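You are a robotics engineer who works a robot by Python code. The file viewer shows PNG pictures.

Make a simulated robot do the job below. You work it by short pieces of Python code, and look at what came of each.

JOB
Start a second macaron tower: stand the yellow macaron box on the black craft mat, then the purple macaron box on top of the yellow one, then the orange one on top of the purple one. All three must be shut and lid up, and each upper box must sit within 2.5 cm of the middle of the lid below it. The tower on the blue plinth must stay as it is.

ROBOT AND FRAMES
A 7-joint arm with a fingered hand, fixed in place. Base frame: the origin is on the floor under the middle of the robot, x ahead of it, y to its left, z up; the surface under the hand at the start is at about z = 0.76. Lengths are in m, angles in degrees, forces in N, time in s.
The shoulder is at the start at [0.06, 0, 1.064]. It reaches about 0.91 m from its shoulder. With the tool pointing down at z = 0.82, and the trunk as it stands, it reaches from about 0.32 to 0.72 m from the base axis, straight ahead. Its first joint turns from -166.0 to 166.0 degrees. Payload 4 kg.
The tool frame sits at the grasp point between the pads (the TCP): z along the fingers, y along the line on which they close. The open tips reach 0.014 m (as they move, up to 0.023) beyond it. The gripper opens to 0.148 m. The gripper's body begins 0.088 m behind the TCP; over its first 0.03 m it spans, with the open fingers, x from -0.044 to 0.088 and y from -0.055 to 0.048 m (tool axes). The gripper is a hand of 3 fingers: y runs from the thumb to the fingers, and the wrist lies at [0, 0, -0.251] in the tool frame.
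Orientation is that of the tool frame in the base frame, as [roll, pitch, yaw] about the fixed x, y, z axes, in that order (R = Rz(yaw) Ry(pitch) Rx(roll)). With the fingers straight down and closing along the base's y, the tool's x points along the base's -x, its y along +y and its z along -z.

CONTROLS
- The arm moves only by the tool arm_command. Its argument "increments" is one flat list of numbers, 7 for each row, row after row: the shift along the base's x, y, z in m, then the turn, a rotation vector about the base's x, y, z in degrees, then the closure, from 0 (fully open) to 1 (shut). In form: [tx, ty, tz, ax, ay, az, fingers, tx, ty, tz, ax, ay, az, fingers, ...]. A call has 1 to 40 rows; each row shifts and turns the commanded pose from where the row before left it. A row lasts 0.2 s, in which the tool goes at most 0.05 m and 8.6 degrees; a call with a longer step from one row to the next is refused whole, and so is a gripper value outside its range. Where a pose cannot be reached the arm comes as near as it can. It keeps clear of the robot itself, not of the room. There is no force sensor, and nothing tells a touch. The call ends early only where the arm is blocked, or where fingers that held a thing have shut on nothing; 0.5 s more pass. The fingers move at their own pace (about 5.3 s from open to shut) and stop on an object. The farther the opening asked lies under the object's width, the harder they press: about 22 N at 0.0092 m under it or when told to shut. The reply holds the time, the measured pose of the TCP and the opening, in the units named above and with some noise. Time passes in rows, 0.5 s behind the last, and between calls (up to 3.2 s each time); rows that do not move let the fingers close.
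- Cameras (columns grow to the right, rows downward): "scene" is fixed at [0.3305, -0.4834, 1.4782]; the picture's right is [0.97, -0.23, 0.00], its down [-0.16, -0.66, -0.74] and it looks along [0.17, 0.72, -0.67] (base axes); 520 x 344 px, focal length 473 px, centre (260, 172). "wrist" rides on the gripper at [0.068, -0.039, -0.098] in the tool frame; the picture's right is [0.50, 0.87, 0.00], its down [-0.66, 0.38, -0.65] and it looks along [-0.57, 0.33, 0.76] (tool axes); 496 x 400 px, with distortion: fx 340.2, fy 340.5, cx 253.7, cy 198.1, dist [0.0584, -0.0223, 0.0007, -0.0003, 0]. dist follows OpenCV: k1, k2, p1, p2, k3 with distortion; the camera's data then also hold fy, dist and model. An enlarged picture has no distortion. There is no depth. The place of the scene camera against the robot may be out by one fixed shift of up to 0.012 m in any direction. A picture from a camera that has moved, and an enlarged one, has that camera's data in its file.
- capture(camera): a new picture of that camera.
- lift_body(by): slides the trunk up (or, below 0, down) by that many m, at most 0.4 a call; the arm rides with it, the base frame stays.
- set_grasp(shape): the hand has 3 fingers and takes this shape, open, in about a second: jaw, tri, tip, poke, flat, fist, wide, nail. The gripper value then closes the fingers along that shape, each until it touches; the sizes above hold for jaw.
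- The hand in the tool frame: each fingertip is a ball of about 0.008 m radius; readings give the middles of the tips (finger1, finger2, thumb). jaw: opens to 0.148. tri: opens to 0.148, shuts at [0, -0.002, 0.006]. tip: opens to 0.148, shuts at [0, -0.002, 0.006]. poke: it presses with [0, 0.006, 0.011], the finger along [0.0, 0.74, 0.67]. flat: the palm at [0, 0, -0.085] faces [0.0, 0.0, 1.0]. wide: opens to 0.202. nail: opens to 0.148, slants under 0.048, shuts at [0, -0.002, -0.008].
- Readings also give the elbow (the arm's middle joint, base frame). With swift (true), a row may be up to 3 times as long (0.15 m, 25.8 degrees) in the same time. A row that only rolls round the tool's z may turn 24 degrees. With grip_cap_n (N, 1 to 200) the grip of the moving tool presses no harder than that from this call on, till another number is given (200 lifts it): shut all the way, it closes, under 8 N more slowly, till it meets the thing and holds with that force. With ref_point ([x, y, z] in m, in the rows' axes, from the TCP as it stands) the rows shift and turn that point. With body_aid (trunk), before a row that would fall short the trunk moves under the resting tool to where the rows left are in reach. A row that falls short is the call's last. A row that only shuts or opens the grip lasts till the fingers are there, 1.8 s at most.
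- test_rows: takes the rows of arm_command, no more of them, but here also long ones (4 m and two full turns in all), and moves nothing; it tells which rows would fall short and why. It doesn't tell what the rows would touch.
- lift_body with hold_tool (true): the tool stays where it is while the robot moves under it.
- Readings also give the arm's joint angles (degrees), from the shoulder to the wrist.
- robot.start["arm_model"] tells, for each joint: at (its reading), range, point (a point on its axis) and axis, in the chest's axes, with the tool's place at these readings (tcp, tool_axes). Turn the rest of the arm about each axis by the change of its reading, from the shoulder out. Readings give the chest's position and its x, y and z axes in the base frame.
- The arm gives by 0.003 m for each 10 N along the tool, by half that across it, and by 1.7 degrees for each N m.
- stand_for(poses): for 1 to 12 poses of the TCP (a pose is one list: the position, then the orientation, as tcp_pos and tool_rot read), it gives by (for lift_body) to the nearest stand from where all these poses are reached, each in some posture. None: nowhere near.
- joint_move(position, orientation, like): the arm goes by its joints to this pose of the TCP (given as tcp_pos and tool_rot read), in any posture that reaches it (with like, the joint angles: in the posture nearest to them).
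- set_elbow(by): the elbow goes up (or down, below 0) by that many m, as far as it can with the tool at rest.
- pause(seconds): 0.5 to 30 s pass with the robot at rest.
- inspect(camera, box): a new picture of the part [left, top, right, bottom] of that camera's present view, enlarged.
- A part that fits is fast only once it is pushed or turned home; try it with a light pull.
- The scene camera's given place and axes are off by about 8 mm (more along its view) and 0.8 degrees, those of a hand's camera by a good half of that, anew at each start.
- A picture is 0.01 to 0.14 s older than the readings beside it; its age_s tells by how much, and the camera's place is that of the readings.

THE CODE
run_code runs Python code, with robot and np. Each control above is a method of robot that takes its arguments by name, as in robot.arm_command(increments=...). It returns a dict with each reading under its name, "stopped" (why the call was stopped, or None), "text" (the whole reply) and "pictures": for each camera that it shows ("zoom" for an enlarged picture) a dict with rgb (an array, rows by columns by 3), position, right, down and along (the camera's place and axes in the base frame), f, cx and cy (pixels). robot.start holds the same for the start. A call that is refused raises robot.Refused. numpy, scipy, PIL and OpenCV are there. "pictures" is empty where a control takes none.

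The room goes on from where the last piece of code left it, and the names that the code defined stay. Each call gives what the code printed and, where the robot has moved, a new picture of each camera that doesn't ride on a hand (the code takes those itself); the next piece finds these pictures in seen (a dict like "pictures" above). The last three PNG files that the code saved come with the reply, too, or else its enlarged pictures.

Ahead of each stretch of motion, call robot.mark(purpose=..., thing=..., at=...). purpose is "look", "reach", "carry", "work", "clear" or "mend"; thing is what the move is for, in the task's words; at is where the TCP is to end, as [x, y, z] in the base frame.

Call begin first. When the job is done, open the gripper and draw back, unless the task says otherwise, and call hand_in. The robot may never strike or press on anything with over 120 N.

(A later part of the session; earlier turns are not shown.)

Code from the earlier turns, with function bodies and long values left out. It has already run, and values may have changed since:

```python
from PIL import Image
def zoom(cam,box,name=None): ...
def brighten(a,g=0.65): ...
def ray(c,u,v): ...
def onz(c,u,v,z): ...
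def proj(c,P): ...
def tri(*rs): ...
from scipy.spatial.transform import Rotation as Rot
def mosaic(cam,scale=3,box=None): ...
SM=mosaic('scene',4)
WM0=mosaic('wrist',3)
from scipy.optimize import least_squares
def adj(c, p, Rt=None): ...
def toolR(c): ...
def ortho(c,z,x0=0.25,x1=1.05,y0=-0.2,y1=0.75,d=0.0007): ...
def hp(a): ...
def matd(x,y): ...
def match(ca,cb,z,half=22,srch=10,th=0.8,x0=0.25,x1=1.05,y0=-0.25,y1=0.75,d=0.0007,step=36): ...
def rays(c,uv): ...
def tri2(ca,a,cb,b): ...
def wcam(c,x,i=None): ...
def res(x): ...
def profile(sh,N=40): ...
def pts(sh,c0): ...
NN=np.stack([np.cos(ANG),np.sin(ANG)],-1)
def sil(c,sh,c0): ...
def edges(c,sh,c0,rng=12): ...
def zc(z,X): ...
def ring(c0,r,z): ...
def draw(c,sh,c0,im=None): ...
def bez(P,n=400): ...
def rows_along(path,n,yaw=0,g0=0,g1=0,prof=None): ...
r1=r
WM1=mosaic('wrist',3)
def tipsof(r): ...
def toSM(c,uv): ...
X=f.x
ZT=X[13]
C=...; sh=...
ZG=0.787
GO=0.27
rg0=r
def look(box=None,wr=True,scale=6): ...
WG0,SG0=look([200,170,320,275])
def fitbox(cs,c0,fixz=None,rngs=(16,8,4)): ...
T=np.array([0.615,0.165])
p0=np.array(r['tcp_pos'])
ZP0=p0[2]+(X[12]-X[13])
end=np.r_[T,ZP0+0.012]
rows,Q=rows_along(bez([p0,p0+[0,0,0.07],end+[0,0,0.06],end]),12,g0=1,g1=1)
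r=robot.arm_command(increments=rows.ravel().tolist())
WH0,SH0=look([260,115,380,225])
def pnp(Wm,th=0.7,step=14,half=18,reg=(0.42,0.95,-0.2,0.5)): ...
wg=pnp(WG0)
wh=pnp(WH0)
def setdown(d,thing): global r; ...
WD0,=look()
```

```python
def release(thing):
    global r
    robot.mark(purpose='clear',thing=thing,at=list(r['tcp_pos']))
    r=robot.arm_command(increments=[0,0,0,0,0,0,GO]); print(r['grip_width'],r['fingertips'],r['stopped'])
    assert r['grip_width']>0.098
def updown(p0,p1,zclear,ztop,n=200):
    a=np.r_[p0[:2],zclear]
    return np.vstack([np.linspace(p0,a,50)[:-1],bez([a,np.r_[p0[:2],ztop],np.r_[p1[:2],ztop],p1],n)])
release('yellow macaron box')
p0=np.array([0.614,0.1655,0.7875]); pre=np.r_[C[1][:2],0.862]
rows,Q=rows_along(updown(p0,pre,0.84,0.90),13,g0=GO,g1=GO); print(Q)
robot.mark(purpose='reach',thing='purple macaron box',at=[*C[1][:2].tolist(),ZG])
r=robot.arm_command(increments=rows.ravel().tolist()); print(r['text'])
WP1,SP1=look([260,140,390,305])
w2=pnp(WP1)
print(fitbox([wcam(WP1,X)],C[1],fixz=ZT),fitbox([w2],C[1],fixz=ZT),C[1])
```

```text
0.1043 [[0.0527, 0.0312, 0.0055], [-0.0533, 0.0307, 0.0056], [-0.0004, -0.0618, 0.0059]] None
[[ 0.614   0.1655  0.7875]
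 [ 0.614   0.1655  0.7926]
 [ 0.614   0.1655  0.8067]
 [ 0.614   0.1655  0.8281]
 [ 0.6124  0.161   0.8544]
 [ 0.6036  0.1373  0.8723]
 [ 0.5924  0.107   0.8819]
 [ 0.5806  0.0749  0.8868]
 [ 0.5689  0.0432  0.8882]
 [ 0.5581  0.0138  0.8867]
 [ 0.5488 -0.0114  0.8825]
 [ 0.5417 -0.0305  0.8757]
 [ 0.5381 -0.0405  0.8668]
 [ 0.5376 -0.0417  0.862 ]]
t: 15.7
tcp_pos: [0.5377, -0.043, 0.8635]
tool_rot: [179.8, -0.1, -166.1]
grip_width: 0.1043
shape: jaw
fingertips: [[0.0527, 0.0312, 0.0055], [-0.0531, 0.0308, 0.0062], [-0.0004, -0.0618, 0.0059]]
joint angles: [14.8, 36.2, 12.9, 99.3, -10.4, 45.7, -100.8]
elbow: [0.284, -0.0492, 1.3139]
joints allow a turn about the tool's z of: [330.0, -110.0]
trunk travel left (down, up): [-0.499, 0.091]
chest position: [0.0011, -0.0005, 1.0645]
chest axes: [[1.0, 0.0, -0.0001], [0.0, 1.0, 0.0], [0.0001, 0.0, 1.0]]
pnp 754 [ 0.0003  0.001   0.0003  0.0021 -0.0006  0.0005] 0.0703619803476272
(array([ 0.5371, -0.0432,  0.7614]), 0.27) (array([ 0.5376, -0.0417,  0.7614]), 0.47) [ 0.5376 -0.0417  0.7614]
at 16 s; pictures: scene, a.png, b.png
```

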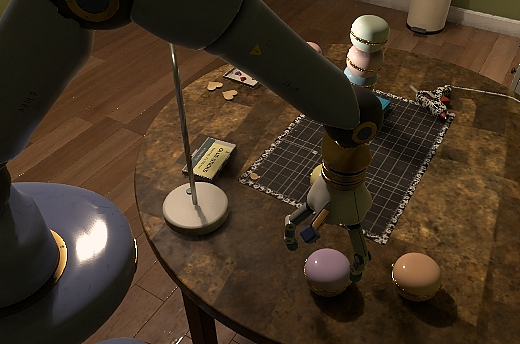

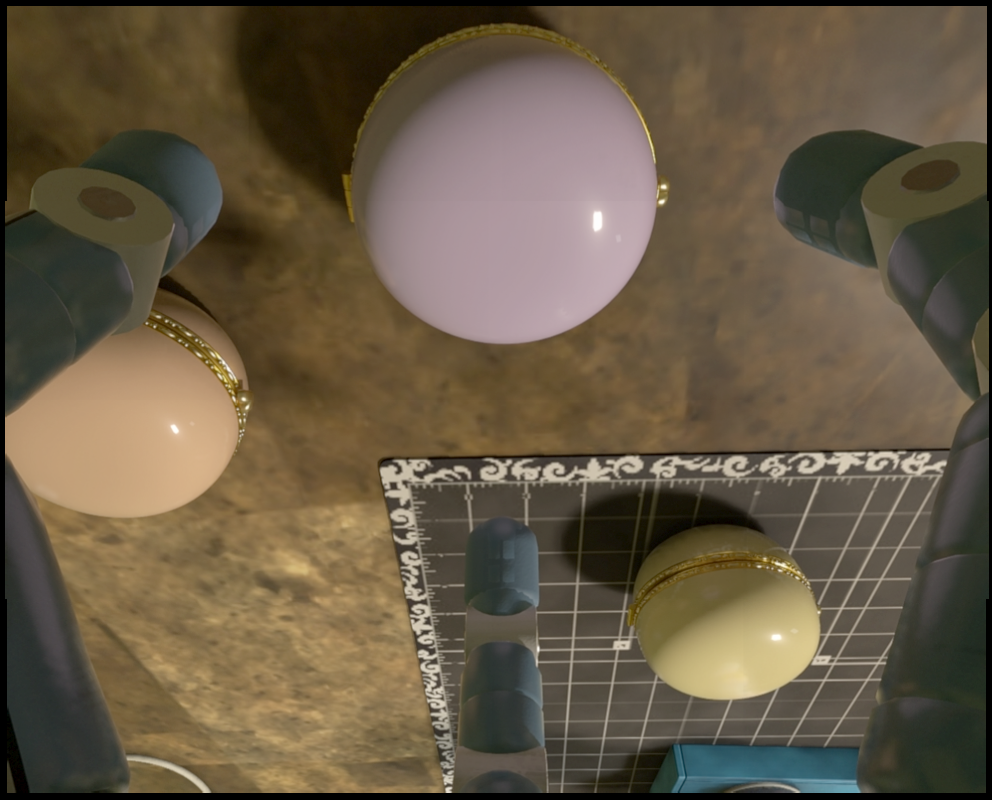

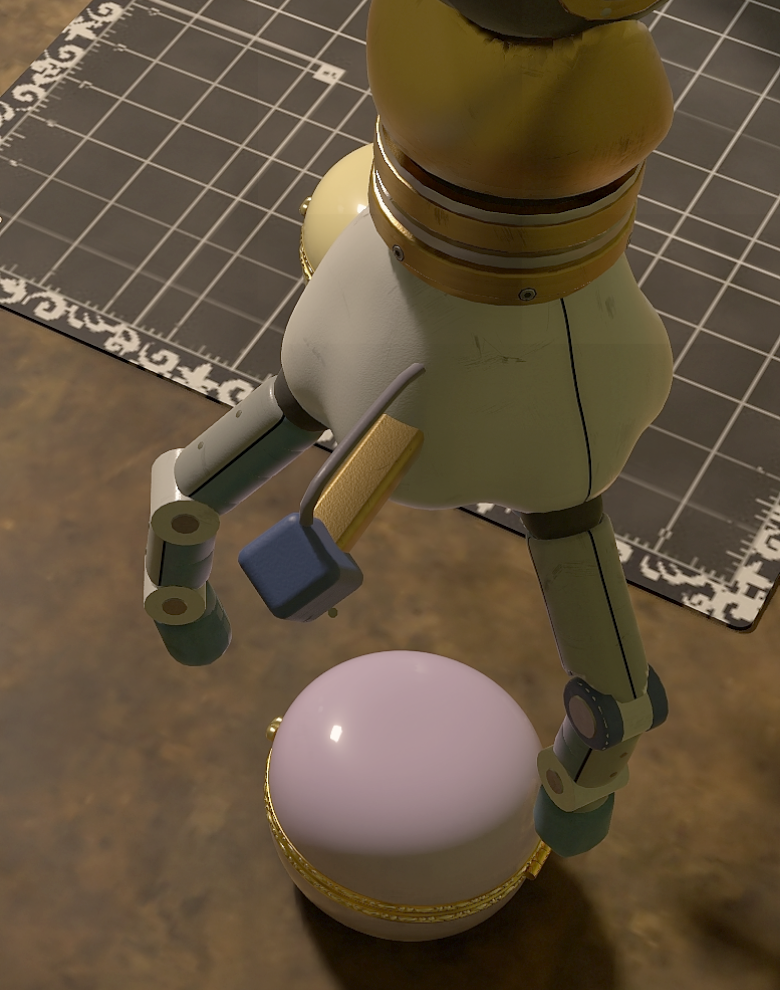

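```python
def tcp_of(w): return w['position']-toolR(w)@Rot.from_rotvec(-X[9:12]).as_matrix()@(np.array([0.0678,-0.0392,-0.0977])+X[6:9])
print(tcp_of(w2),tcp_of(wg),tcp_of(wh))
CY,e=fitbox([w2],[0.6117,0.1651,0.7635],fixz=X[12]); print('yellow',CY,e)
def grasp(c,w,thing):
    global r
    tgt=np.r_[c[:2],ZG]; p0=tcp_of(w)
    rows,Q=rows_along(bez([p0,np.r_[tgt[:2],0.83],tgt]),6,g0=GO,g1=GO)
    rows=np.vstack([rows,[0,0,0,0,0,0,1.0]])
    robot.mark(purpose='reach',thing=thing,at=tgt.tolist())
    r=robot.arm_command(increments=rows.ravel().tolist(),grip_cap_n=10); print(r['text'])
assert np.linalg.norm(tcp_of(w2)-r['tcp_pos'])<0.004
grasp(C[1],w2,'purple macaron box')
WG1,SG1=look([270,190,390,305])
wg1=pnp(WG1); B1,e=fitbox([wg1],C[1]); print(B1,e,tcp_of(wg1))
```

```text
[ 0.5386 -0.0418  0.8627] [0.4404 0.0569 0.7844] [0.613  0.1656 0.7988]
yellow [0.6118 0.1644 0.7635] 0.29
t: 19.3
tcp_pos: [0.5374, -0.0414, 0.7873]
tool_rot: [179.9, -0.1, -166.1]
grip_width: 0.0728
shape: jaw
fingertips: [[0.0383, 0.021, 0.0054], [-0.0369, 0.0221, 0.006], [0.0, -0.046, 0.0062]]
joint angles: [13.4, 44.6, 11.0, 100.3, -12.9, 36.3, -98.9]
elbow: [0.3169, -0.0524, 1.2773]
joints allow a turn about the tool's z of: [330.0, -110.0]
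trunk travel left (down, up): [-0.499, 0.091]
chest position: [0.0012, -0.0006, 1.0645]
chest axes: [[1.0, 0.0, -0.0002], [0.0, 1.0, 0.0], [0.0002, 0.0, 1.0]]
pnp 146 [ 0.0004  0.0006 -0.0007  0.0018  0.0013 -0.0007] 0.14370457468311315
[ 0.5365 -0.0432  0.7613] 0.3 [ 0.5363 -0.0423  0.7866]
at 19 s; pictures: scene, a.png, b.png
```

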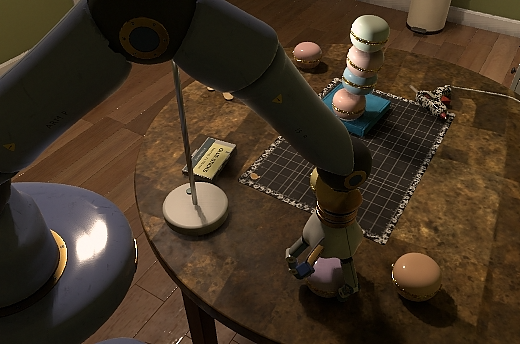

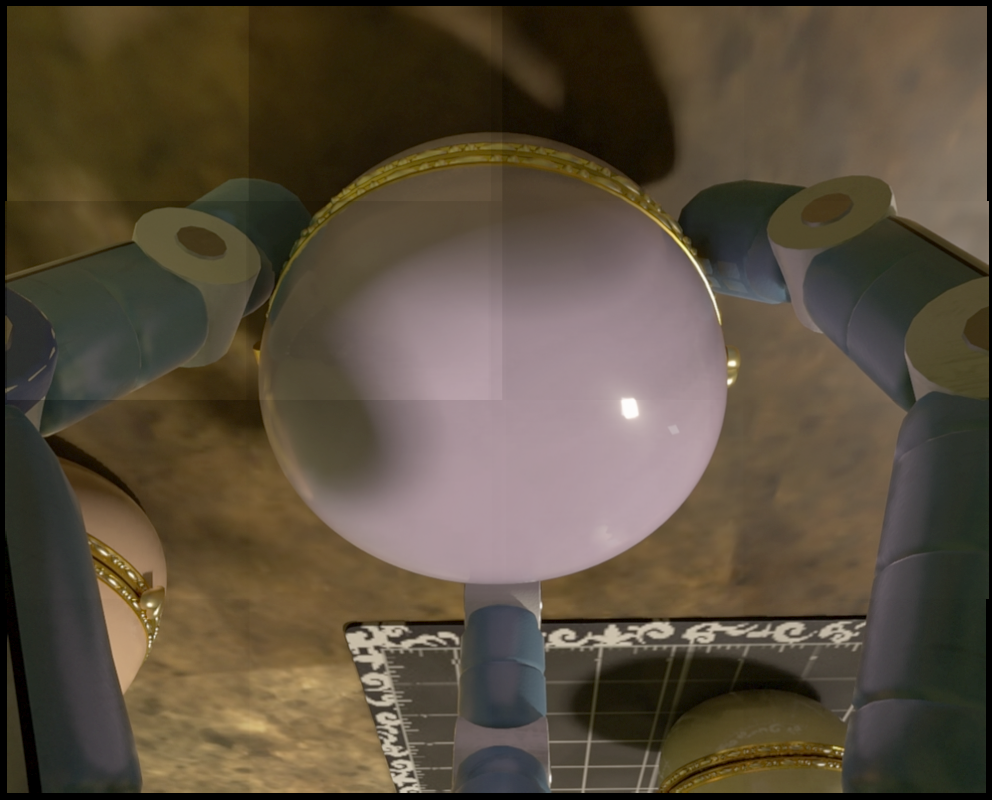

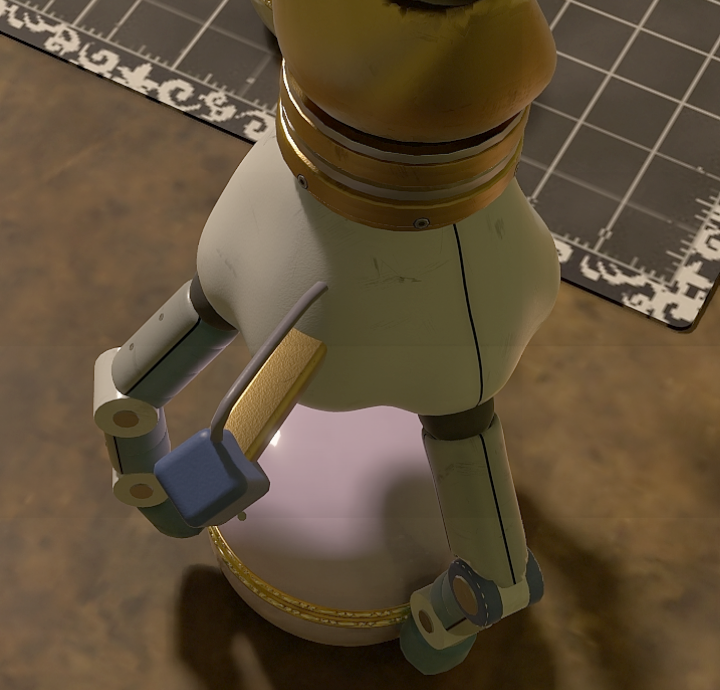

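```python
s=adj(SM,X[:6]); w=wcam(WM0,X,0)
Ps=[]
for a,b in [((1396,416),(553,812)),((1440,316),(527,960)),((1461,240),(448,1102))]:
    P,e=tri(ray(s,*a),ray(w,*b)); P2,e2=fitbox([s,w],P-[0,0,0.0293],rngs=(8,5,3)); Ps.append(P2); print(P,e,P2,e2)
P4,e=fitbox([s],onz(s,1480,134,Ps[2][2]+0.088)-[0,0,0.0293],rngs=(8,5,3)); print(P4,e)
print(np.diff(np.array(Ps+[P4]),axis=0))
print('plinth',tri(ray(s,1247,434),ray(w,718,693)),tri(ray(s,1457,516),ray(w,421,733)))
print(np.c_[profile(sh,12)])
Image.fromarray(brighten(SM['rgb'][40:500,1130:1600])).resize((1175,1150),Image.LANCZOS).save('a.png')
```

```text
[0.7336 0.3846 0.8149] [np.float64(6.563274335528467e-05), np.float64(6.563274335478675e-05)] [0.7337 0.3862 0.7853] 0.92
[0.7553 0.3921 0.8745] [np.float64(0.0008395744998068246), np.float64(0.0008395744998069846)] [0.7546 0.3926 0.8461] 1.02
[0.7508 0.3716 0.9368] [np.float64(0.0005955704727489033), np.float64(0.0005955704727486354)] [0.7505 0.3724 0.9064] 1.14
[0.7505 0.371  0.9689] 0.96
[[ 0.0209  0.0064  0.0609]
 [-0.0042 -0.0202  0.0603]
 [ 0.0001 -0.0013  0.0625]]
plinth (array([0.6562, 0.4253, 0.7867]), [np.float64(0.0001782987802227289), np.float64(0.00017829878022248855)]) (array([0.7507, 0.3215, 0.784 ]), [np.float64(0.0007985477208086383), np.float64(0.0007985477208086309)])
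[[0.     0.    ]
 [0.0186 0.0003]
 [0.0242 0.0013]
 [0.028  0.003 ]
 [0.031  0.0052]
 [0.0334 0.0079]
 [0.0352 0.011 ]
 [0.0367 0.0145]
 [0.0378 0.0182]
 [0.0386 0.022 ]
 [0.0391 0.0256]
 [0.0392 0.0286]
 [0.0392 0.0348]
 [0.0391 0.0374]
 [0.0386 0.0404]
 [0.0378 0.0435]
 [0.0367 0.0465]
 [0.0352 0.0494]
 [0.0334 0.052 ]
 [0.031  0.0543]
 [0.028  0.0561]
 [0.0242 0.0574]
 [0.0186 0.0582]
 [0.     0.0585]]
at 19 s; pictures: a.png
```

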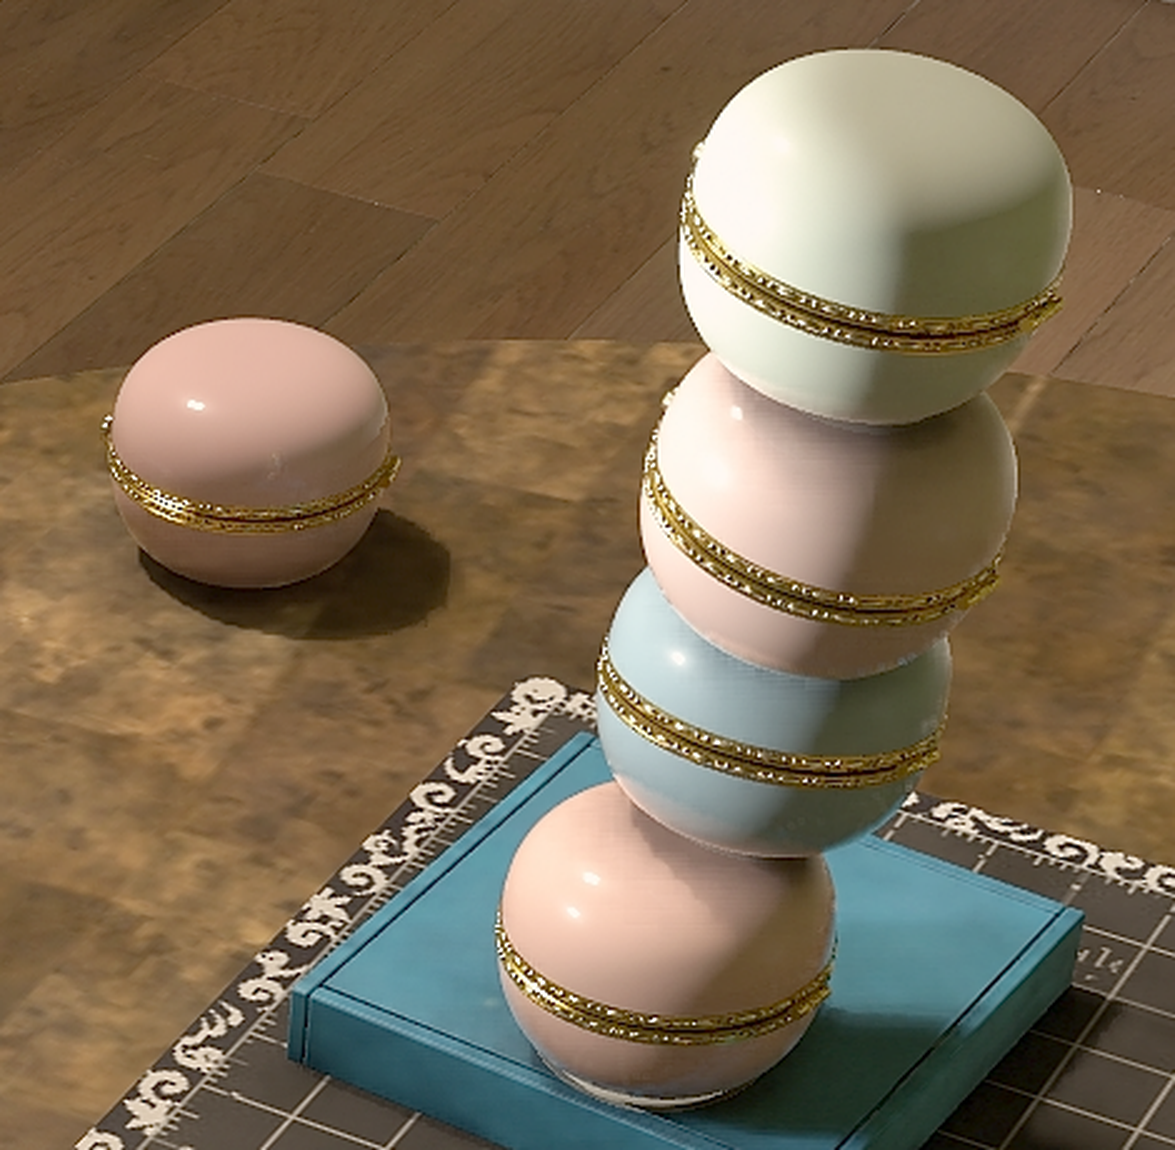

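```python
H=0.0595
p0=tcp_of(wg1); off1=p0-B1
place=CY+[0,0,H]+off1; end=place+[0,0,0.014]
rows,Q=rows_along(bez([p0,p0+[0,0,0.11],end+[0,0,0.055],end]),13,g0=1,g1=1); print(np.c_[Q,np.hypot(*(Q-CY)[:,:2].T)])
robot.mark(purpose='carry',thing='purple macaron box',at=place.tolist())
r=robot.arm_command(increments=rows.ravel().tolist()); print(r['text'])
WH1,SH1=look([270,100,390,215])
wh1=pnp(WH1); B,e=fitbox([wh1],tcp_of(wh1)-off1); print(B,e,tcp_of(wh1)-B,off1,B-CY)
print(fitbox([adj(SH1,X[:6])],B,fixz=B[2],rngs=(6,4)))
```

```text
[[ 0.5363 -0.0423  0.7866  0.22  ]
 [ 0.5364 -0.0422  0.7914  0.2199]
 [ 0.5371 -0.0403  0.8046  0.2179]
 [ 0.5395 -0.0335  0.8235  0.2106]
 [ 0.5448 -0.0189  0.844   0.1951]
 [ 0.5528  0.0031  0.8622  0.1717]
 [ 0.5626  0.0301  0.8763  0.143 ]
 [ 0.5733  0.0595  0.8859  0.1117]
 [ 0.584   0.0892  0.8908  0.0801]
 [ 0.5941  0.1171  0.8913  0.0504]
 [ 0.6028  0.141   0.887   0.0251]
 [ 0.609   0.158   0.878   0.007 ]
 [ 0.6114  0.1648  0.867   0.0005]
 [ 0.6116  0.1653  0.8623  0.001 ]]
t: 22.4
tcp_pos: [0.612, 0.1654, 0.862]
tool_rot: [179.9, -0.1, -166.1]
grip_width: 0.0728
shape: jaw
fingertips: [[0.0383, 0.021, 0.0054], [-0.0369, 0.0221, 0.006], [0.0, -0.046, 0.0062]]
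joint angles: [-8.6, 50.8, 14.1, 71.5, -12.6, 59.1, -79.6]
elbow: [0.3378, 0.0496, 1.2504]
joints allow a turn about the tool's z of: [290.0, -110.0]
trunk travel left (down, up): [-0.499, 0.091]
chest position: [0.0012, -0.0005, 1.0645]
chest axes: [[1.0, 0.0, -0.0002], [0.0, 1.0, -0.0001], [0.0002, 0.0001, 1.0]]
pnp 383 [-0.0002  0.0012 -0.0012  0.0015  0.0005  0.0016] 0.051560600243419685
[0.6118 0.165  0.836 ] 0.52 [-0.0003  0.001   0.0252] [-0.0001  0.0009  0.0253] [0.0001 0.0006 0.0726]
(array([0.6118, 0.1649, 0.836 ]), 0.67)
at 22 s; pictures: scene, a.png, b.png
```

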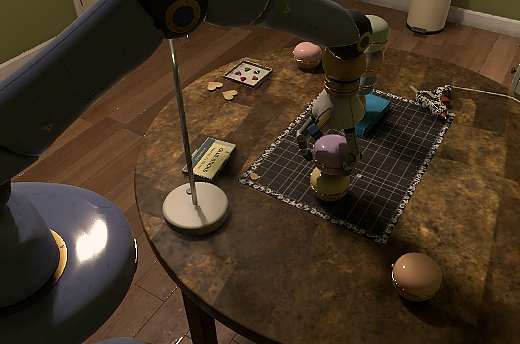

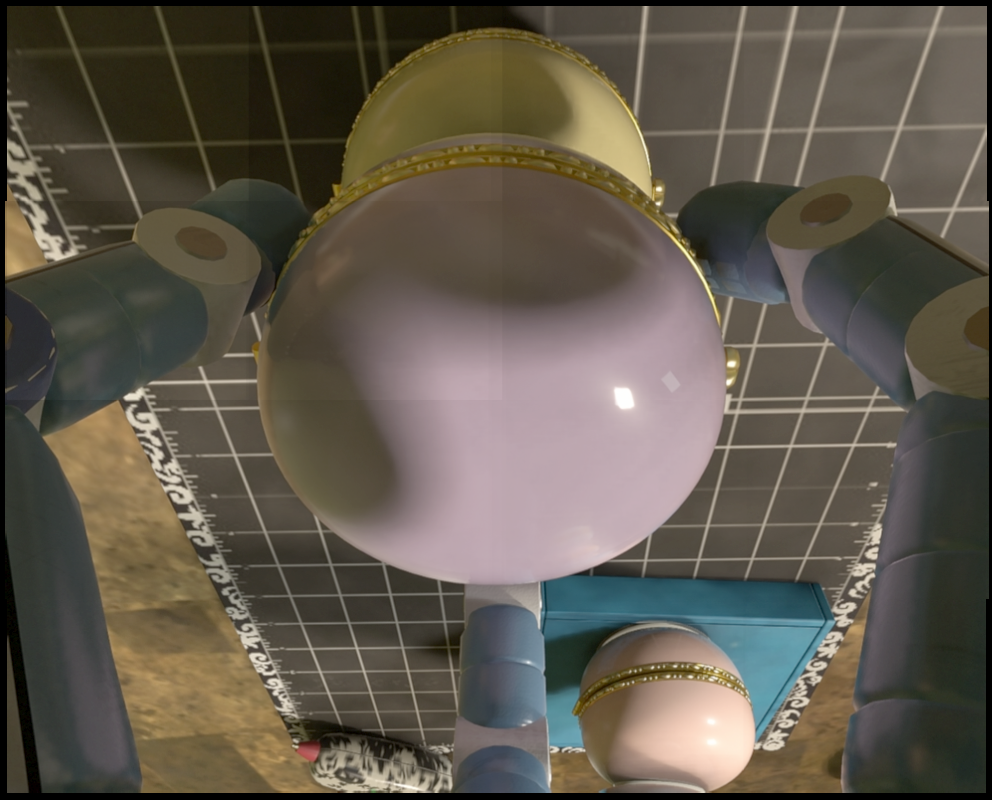

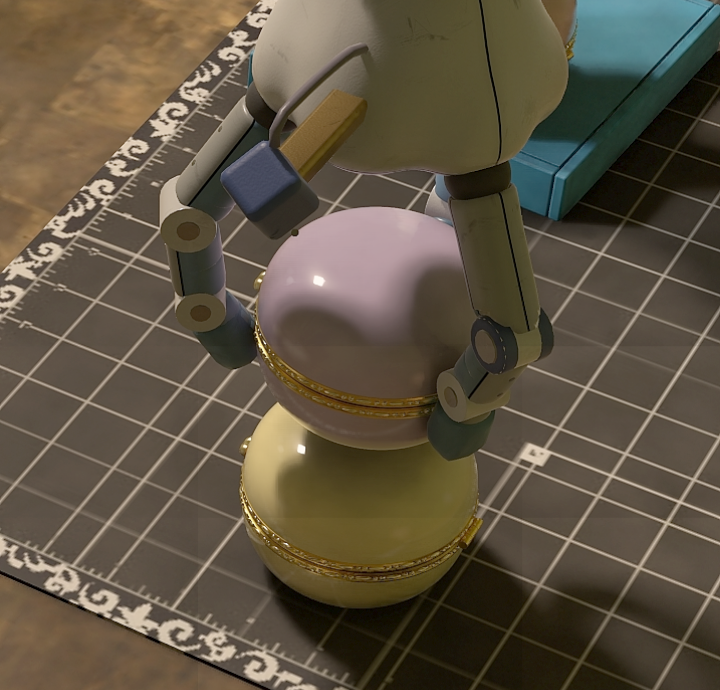

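```python
setdown([0,-0.0005,-0.0142],'purple macaron box')
WD1,=look()
wd1=pnp(WD1); B,e=fitbox([wd1],tcp_of(wd1)-off1); print(B,e,tcp_of(wd1)-B,tcp_of(wd1)-tcp_of(wh1),B-CY)
```

```text
t: 23.6
tcp_pos: [0.6124, 0.1658, 0.8484]
tool_rot: [179.9, 0.0, -166.1]
grip_width: 0.0727
shape: jaw
fingertips: [[0.0383, 0.021, 0.0054], [-0.0368, 0.0202, 0.0058], [0.0, -0.046, 0.0062]]
joint angles: [-8.6, 51.8, 13.9, 72.1, -12.8, 57.5, -79.5]
elbow: [0.3402, 0.0508, 1.2435]
joints allow a turn about the tool's z of: [290.0, -110.0]
trunk travel left (down, up): [-0.499, 0.091]
chest position: [0.0009, -0.0005, 1.0646]
chest axes: [[1.0, 0.0001, 0.0001], [-0.0001, 1.0, -0.0001], [-0.0001, 0.0001, 1.0]]
pnp 401 [-0.0007  0.0007 -0.0003  0.0004  0.0005  0.0022] 0.049286676959525266
[0.6116 0.1643 0.8236] 0.47 [-0.0004  0.0011  0.0249] [-0.0003 -0.0006 -0.0127] [-0.0002 -0.      0.0601]
at 24 s; pictures: scene, a.png
```

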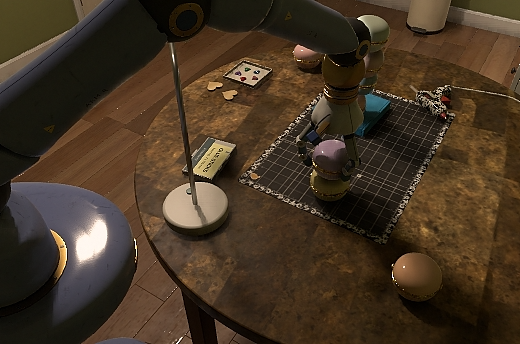

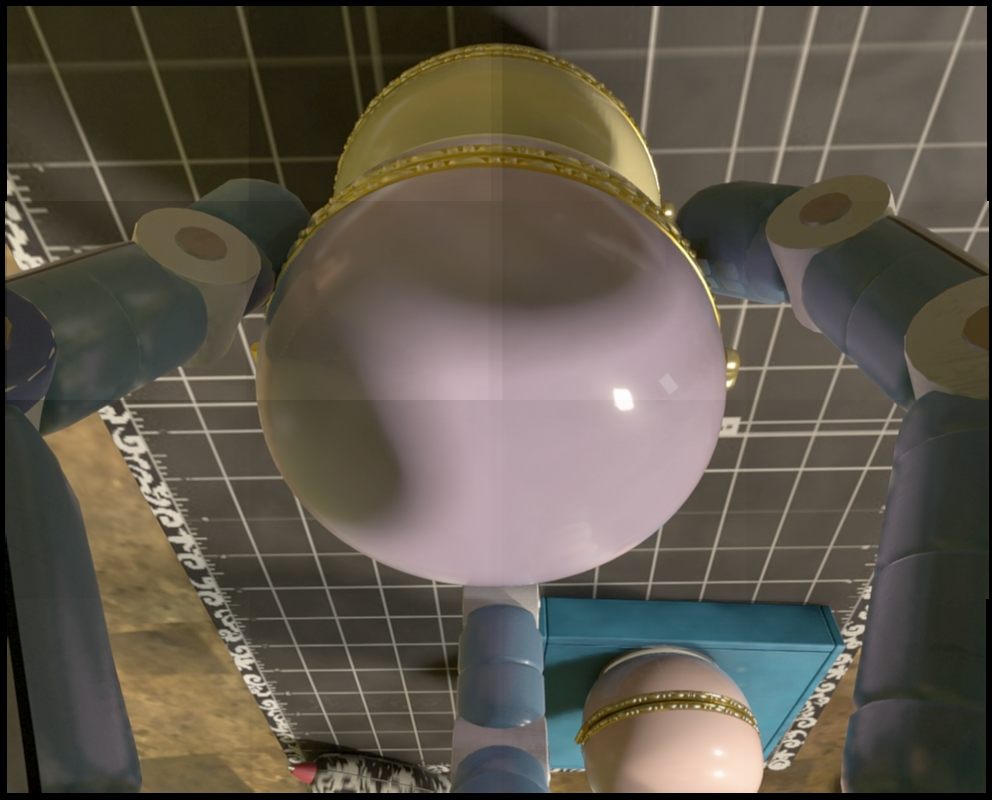

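```python
p0=tcp_of(wd1)-[0,0,0.001]; pre=np.r_[C[2][:2],0.862]
rows,Q=rows_along(updown(p0,pre,0.905,0.955),14,g0=GO,g1=GO); print(np.c_[Q,np.hypot(*(Q-CY)[:,:2].T)],np.linalg.norm(rows[:,:3],axis=1).max())
t=robot.test_rows(increments=rows.ravel().tolist())['text']; print(t); assert 'every row is in reach' in t
release('purple macaron box')
robot.mark(purpose='reach',thing='orange macaron box',at=[*C[2][:2].tolist(),ZG])
r=robot.arm_command(increments=rows.ravel().tolist()); print(r['text'])
WP2,SP2=look([290,130,470,310])
w3=pnp(WP2)
print(fitbox([wcam(WP2,X)],C[2],fixz=ZT),fitbox([w3],C[2],fixz=ZT),C[2],tcp_of(w3))
```

```text
[[ 0.6112  0.1654  0.8475  0.0012]
 [ 0.6112  0.1654  0.8527  0.0012]
 [ 0.6112  0.1654  0.8675  0.0012]
 [ 0.6112  0.1654  0.8901  0.0012]
 [ 0.6128  0.1597  0.9173  0.0048]
 [ 0.6207  0.1305  0.9314  0.035 ]
 [ 0.6302  0.0954  0.9373  0.0714]
 [ 0.6403  0.0584  0.9382  0.1098]
 [ 0.6503  0.0214  0.9349  0.1481]
 [ 0.6598 -0.0134  0.9274  0.1841]
 [ 0.668  -0.0438  0.9156  0.2156]
 [ 0.6743 -0.0669  0.8995  0.2396]
 [ 0.6778 -0.0798  0.8814  0.253 ]
 [ 0.6788 -0.0835  0.8673  0.2568]
 [ 0.6789 -0.0838  0.862   0.2571]] 0.03841399506256261
every row is in reach
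fingertips at the last pose, as now bent (base frame): [[0.637, -0.073, 0.857], [0.71, -0.055, 0.857], [0.69, -0.129, 0.857]]
0.1051 [[0.0526, 0.03, 0.0058], [-0.0534, 0.0301, 0.0058], [0.0001, -0.062, 0.0054]] None
t: 28.4
tcp_pos: [0.6794, -0.0832, 0.8617]
tool_rot: [179.9, -0.1, -166.1]
grip_width: 0.1051
shape: jaw
fingertips: [[0.0544, 0.0298, 0.0064], [-0.0532, 0.0312, 0.0063], [0.0001, -0.062, 0.0054]]
joint angles: [13.4, 61.2, 13.5, 50.7, -12.5, 69.3, -106.1]
elbow: [0.3625, -0.0636, 1.1939]
joints allow a turn about the tool's z of: [300.0, -70.0]
trunk travel left (down, up): [-0.499, 0.091]
chest position: [0.0013, -0.0005, 1.0645]
chest axes: [[1.0, 0.0, -0.0003], [0.0, 1.0, -0.0001], [0.0003, 0.0001, 1.0]]
pnp 742 [-0.0006  0.0001  0.      0.0004  0.0009 -0.0003] 0.057883895232350824
(array([ 0.6795, -0.0839,  0.7614]), 0.51) (array([ 0.6788, -0.0838,  0.7614]), 0.51) [ 0.6789 -0.0838  0.7614] [ 0.6791 -0.0837  0.8612]
at 28 s; pictures: scene, a.png, b.png
```

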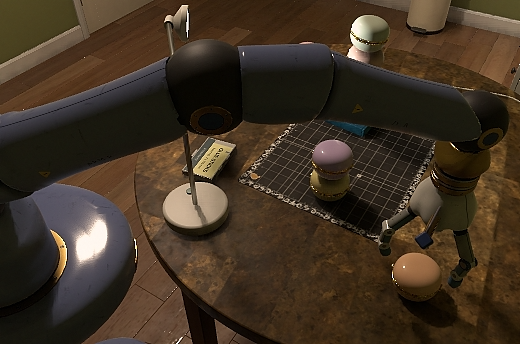

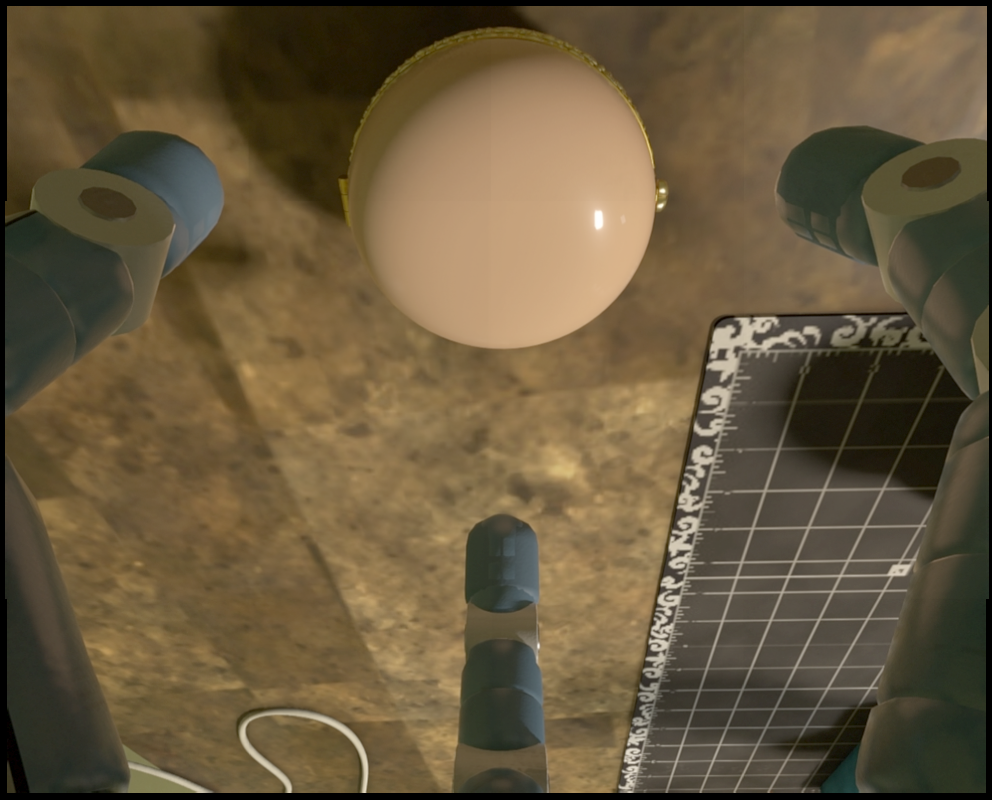

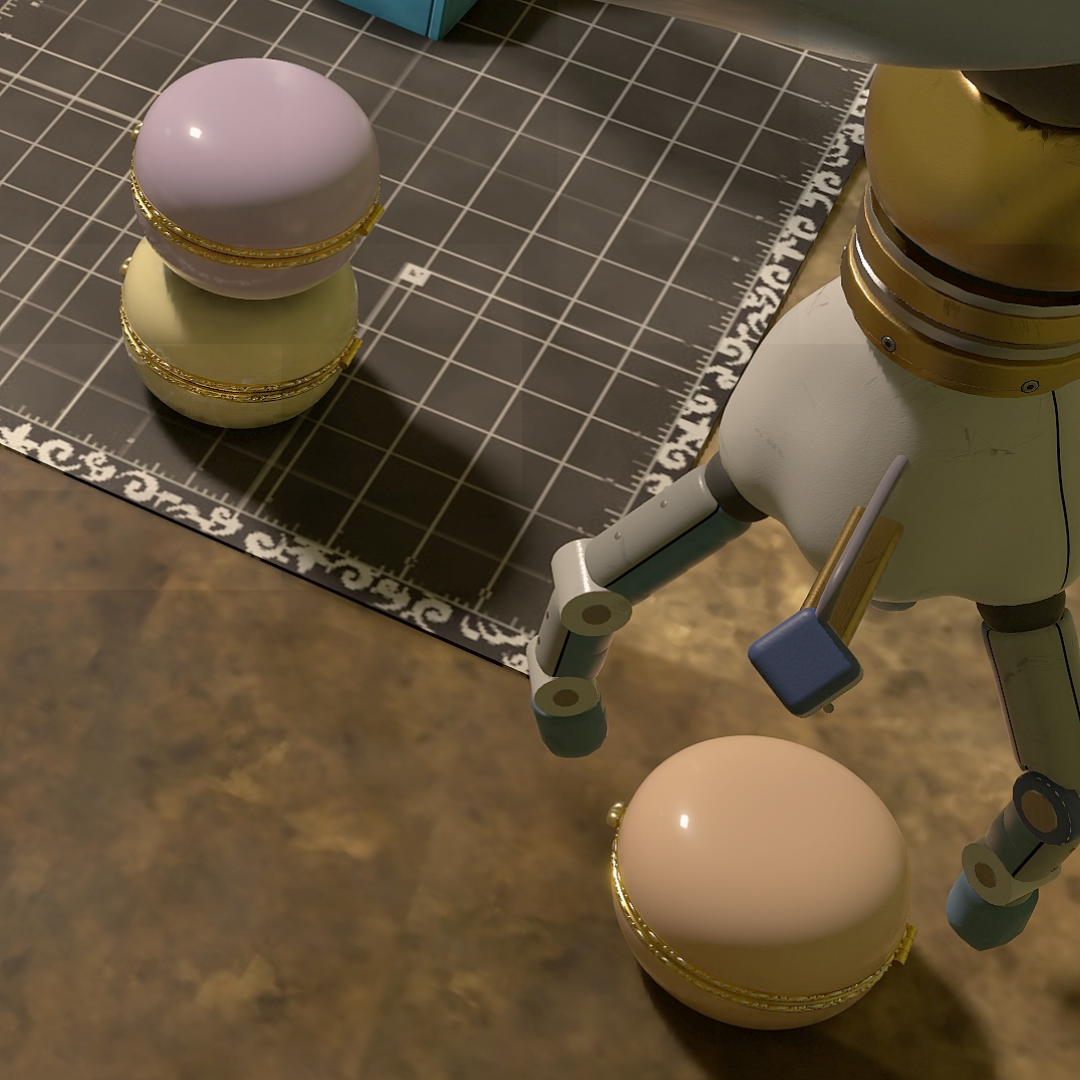

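```python
H=0.060
sp=adj(SP2,X[:6])
CP,e=fitbox([sp],CY+[0,0,H],fixz=CY[2]+H,rngs=(6,4,3)); print('purple',CP,e,'yellow',fitbox([sp],CY,fixz=CY[2],rngs=(5,3)))
grasp(C[2],w3,'orange macaron box')
WG2,SG2=look([365,195,485,310])
wg2=pnp(WG2); B2,e=fitbox([wg2],C[2]); print(B2,e,tcp_of(wg2))
p0=tcp_of(wg2); off2=p0-B2
place=CP+[0,0,H]+off2; end=place+[0,0,0.014]
rows,Q=rows_along(bez([p0,p0+[0,0,0.15],end+[0,0,0.07],end]),15,g0=1,g1=1); print(np.c_[Q,np.hypot(*(Q-CY)[:,:2].T)])
print(robot.test_rows(increments=rows.ravel().tolist())['text'])
```

```text
purple [0.6116 0.1645 0.8235] 0.24 yellow (array([0.6119, 0.1645, 0.7635]), 0.38)
t: 32.4
tcp_pos: [0.6805, -0.0837, 0.7882]
tool_rot: [179.9, -0.1, -166.1]
grip_width: 0.073
shape: jaw
fingertips: [[0.0385, 0.022, 0.0059], [-0.0368, 0.0213, 0.0057], [-0.0006, -0.0442, 0.0058]]
joint angles: [13.2, 67.6, 12.9, 51.3, -13.3, 62.3, -105.7]
elbow: [0.3782, -0.0654, 1.158]
joints allow a turn about the tool's z of: [300.0, -70.0]
trunk travel left (down, up): [-0.499, 0.091]
chest position: [0.0013, -0.0006, 1.0645]
chest axes: [[1.0, 0.0, -0.0002], [0.0, 1.0, 0.0], [0.0002, 0.0, 1.0]]
pnp 258 [-0.0017  0.0015 -0.001   0.0003 -0.0001 -0.0012] 0.10764738142938768
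[ 0.6795 -0.0846  0.7615] 0.26 [ 0.6803 -0.0839  0.7874]
[[ 0.6803 -0.0839  0.7874  0.2575]
 [ 0.6802 -0.0838  0.792   0.2574]
 [ 0.6799 -0.0827  0.8047  0.2564]
 [ 0.6788 -0.0787  0.824   0.2521]
 [ 0.6763 -0.0692  0.8475  0.2424]
 [ 0.6719 -0.0531  0.8723  0.2257]
 [ 0.6657 -0.0306  0.8957  0.2023]
 [ 0.6582 -0.0031  0.916   0.1739]
 [ 0.6499  0.0274  0.9324  0.1422]
 [ 0.6412  0.0591  0.9442  0.1093]
 [ 0.6327  0.0903  0.9513  0.077 ]
 [ 0.6249  0.1191  0.9532  0.0472]
 [ 0.6183  0.1433  0.9493  0.0221]
 [ 0.6139  0.1595  0.9392  0.0053]
 [ 0.6124  0.1648  0.9279  0.0008]
 [ 0.6123  0.1652  0.9234  0.001 ]]
every row is in reach
fingertips at the last pose, as now bent (base frame): [[0.568, 0.177, 0.919], [0.642, 0.194, 0.919], [0.622, 0.121, 0.919]]
at 32 s; pictures: scene, a.png, b.png
```

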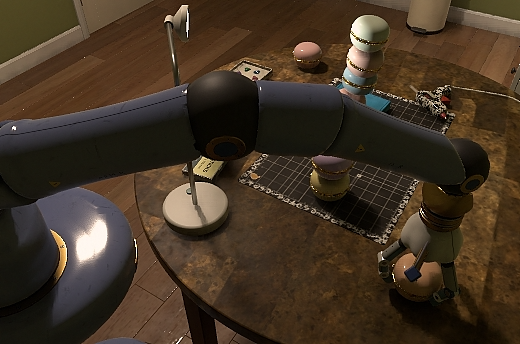

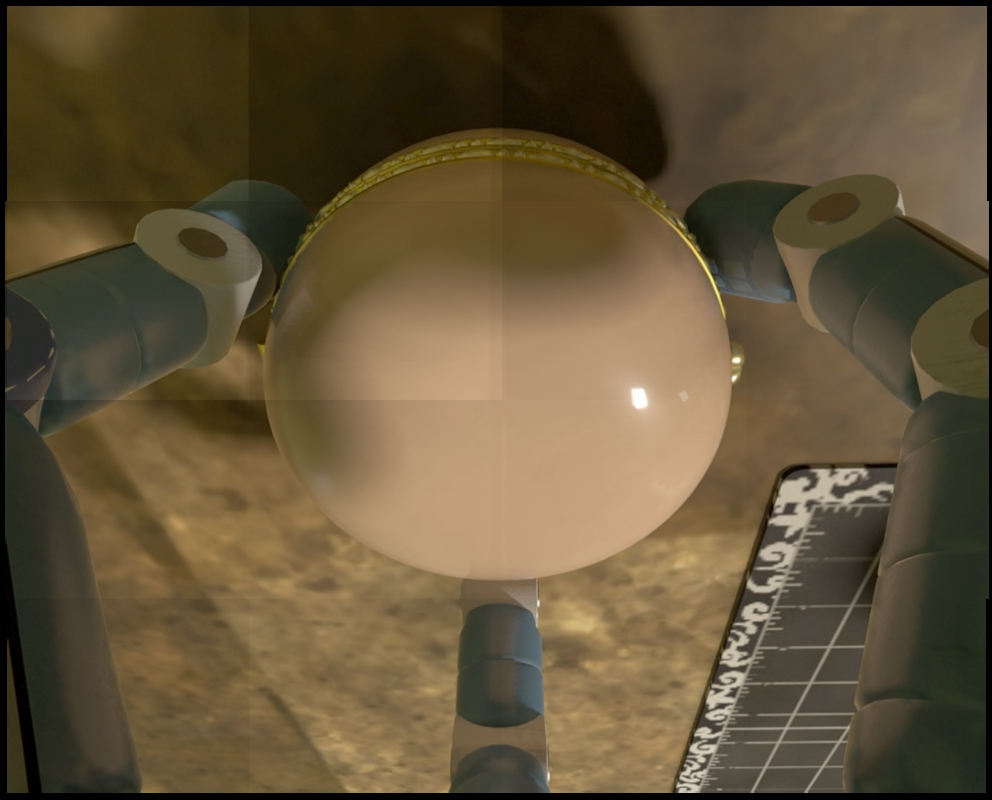

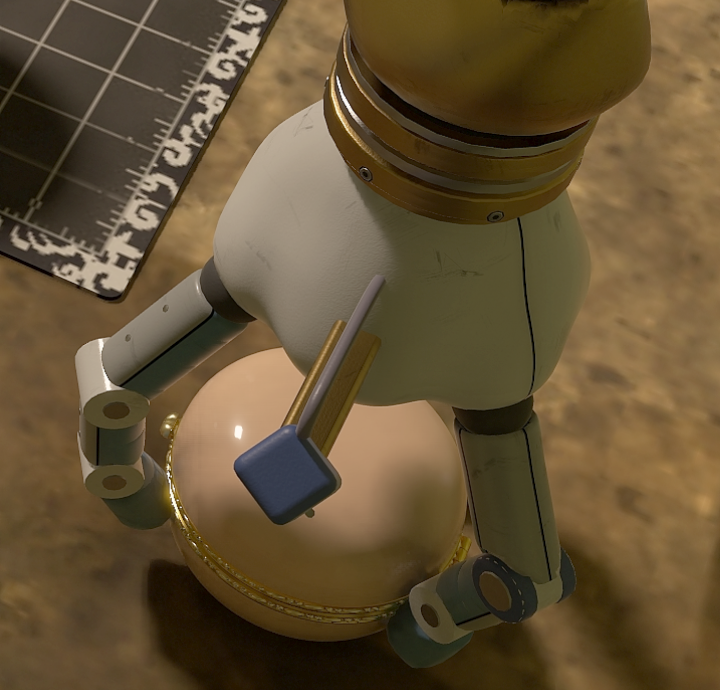

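```python
robot.mark(purpose='carry',thing='orange macaron box',at=place.tolist())
r=robot.arm_command(increments=rows.ravel().tolist()); print(r['text'])
WH2,SH2=look([275,75,395,215])
wh2=pnp(WH2); B,e=fitbox([wh2],tcp_of(wh2)-off2); print(B,e,tcp_of(wh2)-B,off2,B-CP)
print(fitbox([adj(SH2,X[:6])],B,fixz=B[2],rngs=(6,4)))
```

```text
t: 35.8
tcp_pos: [0.6093, 0.1657, 0.9239]
tool_rot: [179.9, -0.1, -166.1]
grip_width: 0.0729
shape: jaw
fingertips: [[0.0385, 0.022, 0.0059], [-0.0368, 0.0213, 0.0057], [-0.0006, -0.0442, 0.0058]]
joint angles: [-9.2, 45.8, 13.5, 69.4, -10.5, 66.0, -80.7]
elbow: [0.3201, 0.0507, 1.2727]
joints allow a turn about the tool's z of: [280.0, -110.0]
trunk travel left (down, up): [-0.499, 0.091]
chest position: [0.0012, -0.0005, 1.0647]
chest axes: [[1.0, 0.0, -0.0002], [0.0, 1.0, -0.0001], [0.0002, 0.0001, 1.0]]
pnp 327 [-0.001   0.0003 -0.0005 -0.0022 -0.001  -0.0003] 0.06660350468283127
[0.6077 0.1665 0.8963] 0.7 [0.0009 0.0005 0.0258] [0.0007 0.0007 0.0259] [-0.0039  0.002   0.0728]
(array([0.6075, 0.1663, 0.8963]), 0.57)
at 36 s; pictures: scene, a.png, b.png
```

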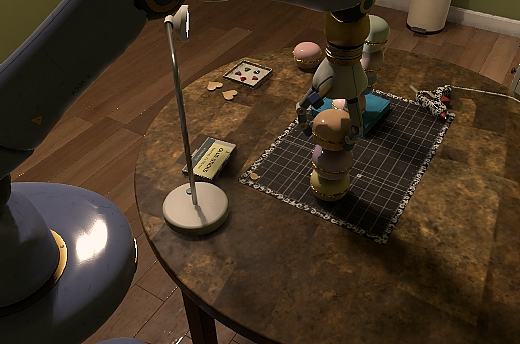

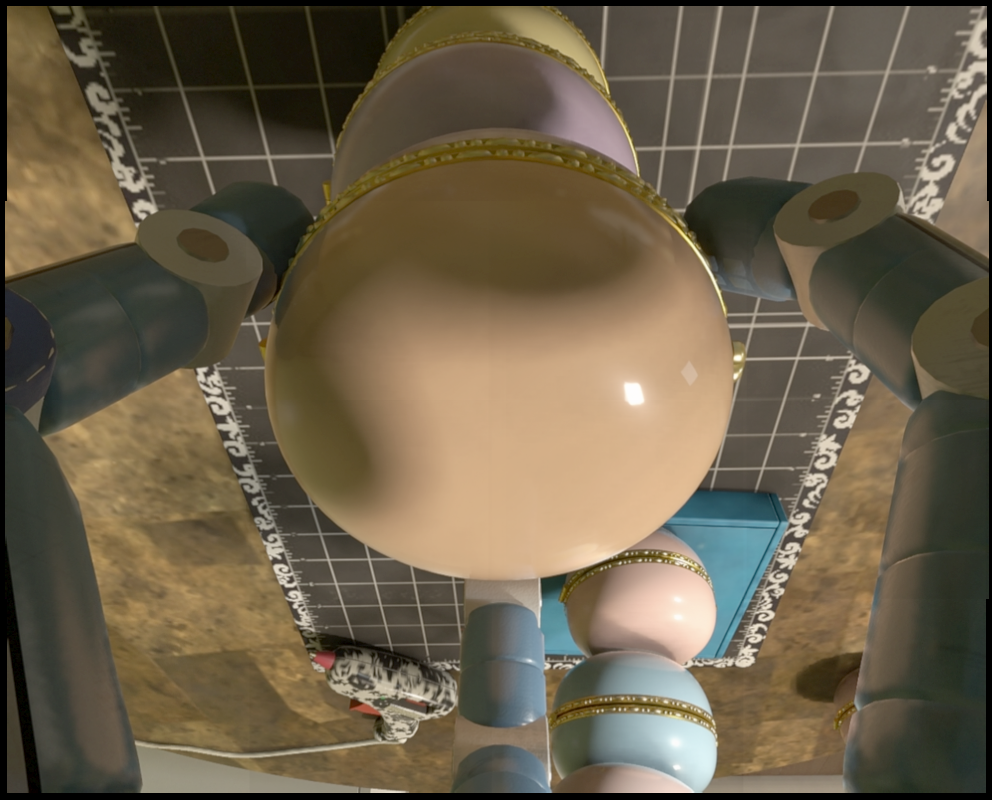

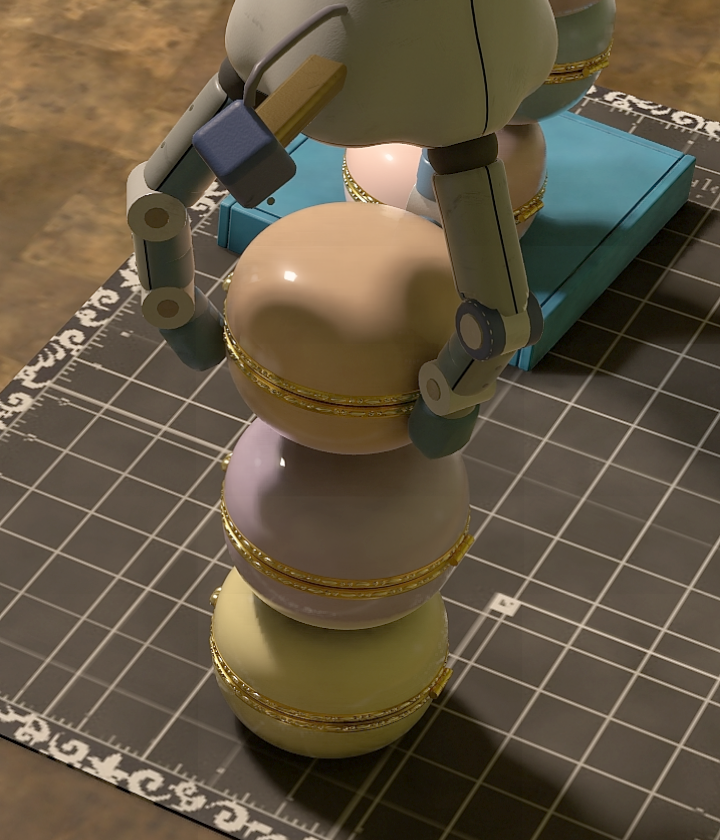

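```python
setdown([0.0039,-0.0019,-0.0137],'orange macaron box')
WD2,=look()
wd2=pnp(WD2); B,e=fitbox([wd2],tcp_of(wd2)-off2); print(B,e,tcp_of(wd2)-B,tcp_of(wd2)-tcp_of(wh2),B-CP)
```

```text
t: 36.8
tcp_pos: [0.6156, 0.1624, 0.9108]
tool_rot: [179.9, -0.1, -166.1]
grip_width: 0.0729
shape: jaw
fingertips: [[0.0385, 0.022, 0.0059], [-0.0368, 0.0213, 0.0057], [-0.0006, -0.0442, 0.0058]]
joint angles: [-8.9, 47.3, 13.3, 68.7, -10.7, 65.1, -81.2]
elbow: [0.325, 0.0484, 1.2668]
joints allow a turn about the tool's z of: [280.0, -110.0]
trunk travel left (down, up): [-0.499, 0.091]
chest position: [0.0012, -0.0005, 1.0647]
chest axes: [[1.0, 0.0, -0.0002], [0.0, 1.0, -0.0001], [0.0002, 0.0001, 1.0]]
pnp 333 [-0.0009 -0.0006 -0.0002  0.0012 -0.0009 -0.0003] 0.0637159343591236
[0.6132 0.1623 0.8848] 0.44 [0.0008 0.0006 0.0257] [ 0.0055 -0.0042 -0.0115] [ 0.0016 -0.0022  0.0613]
at 37 s; pictures: scene, a.png
```

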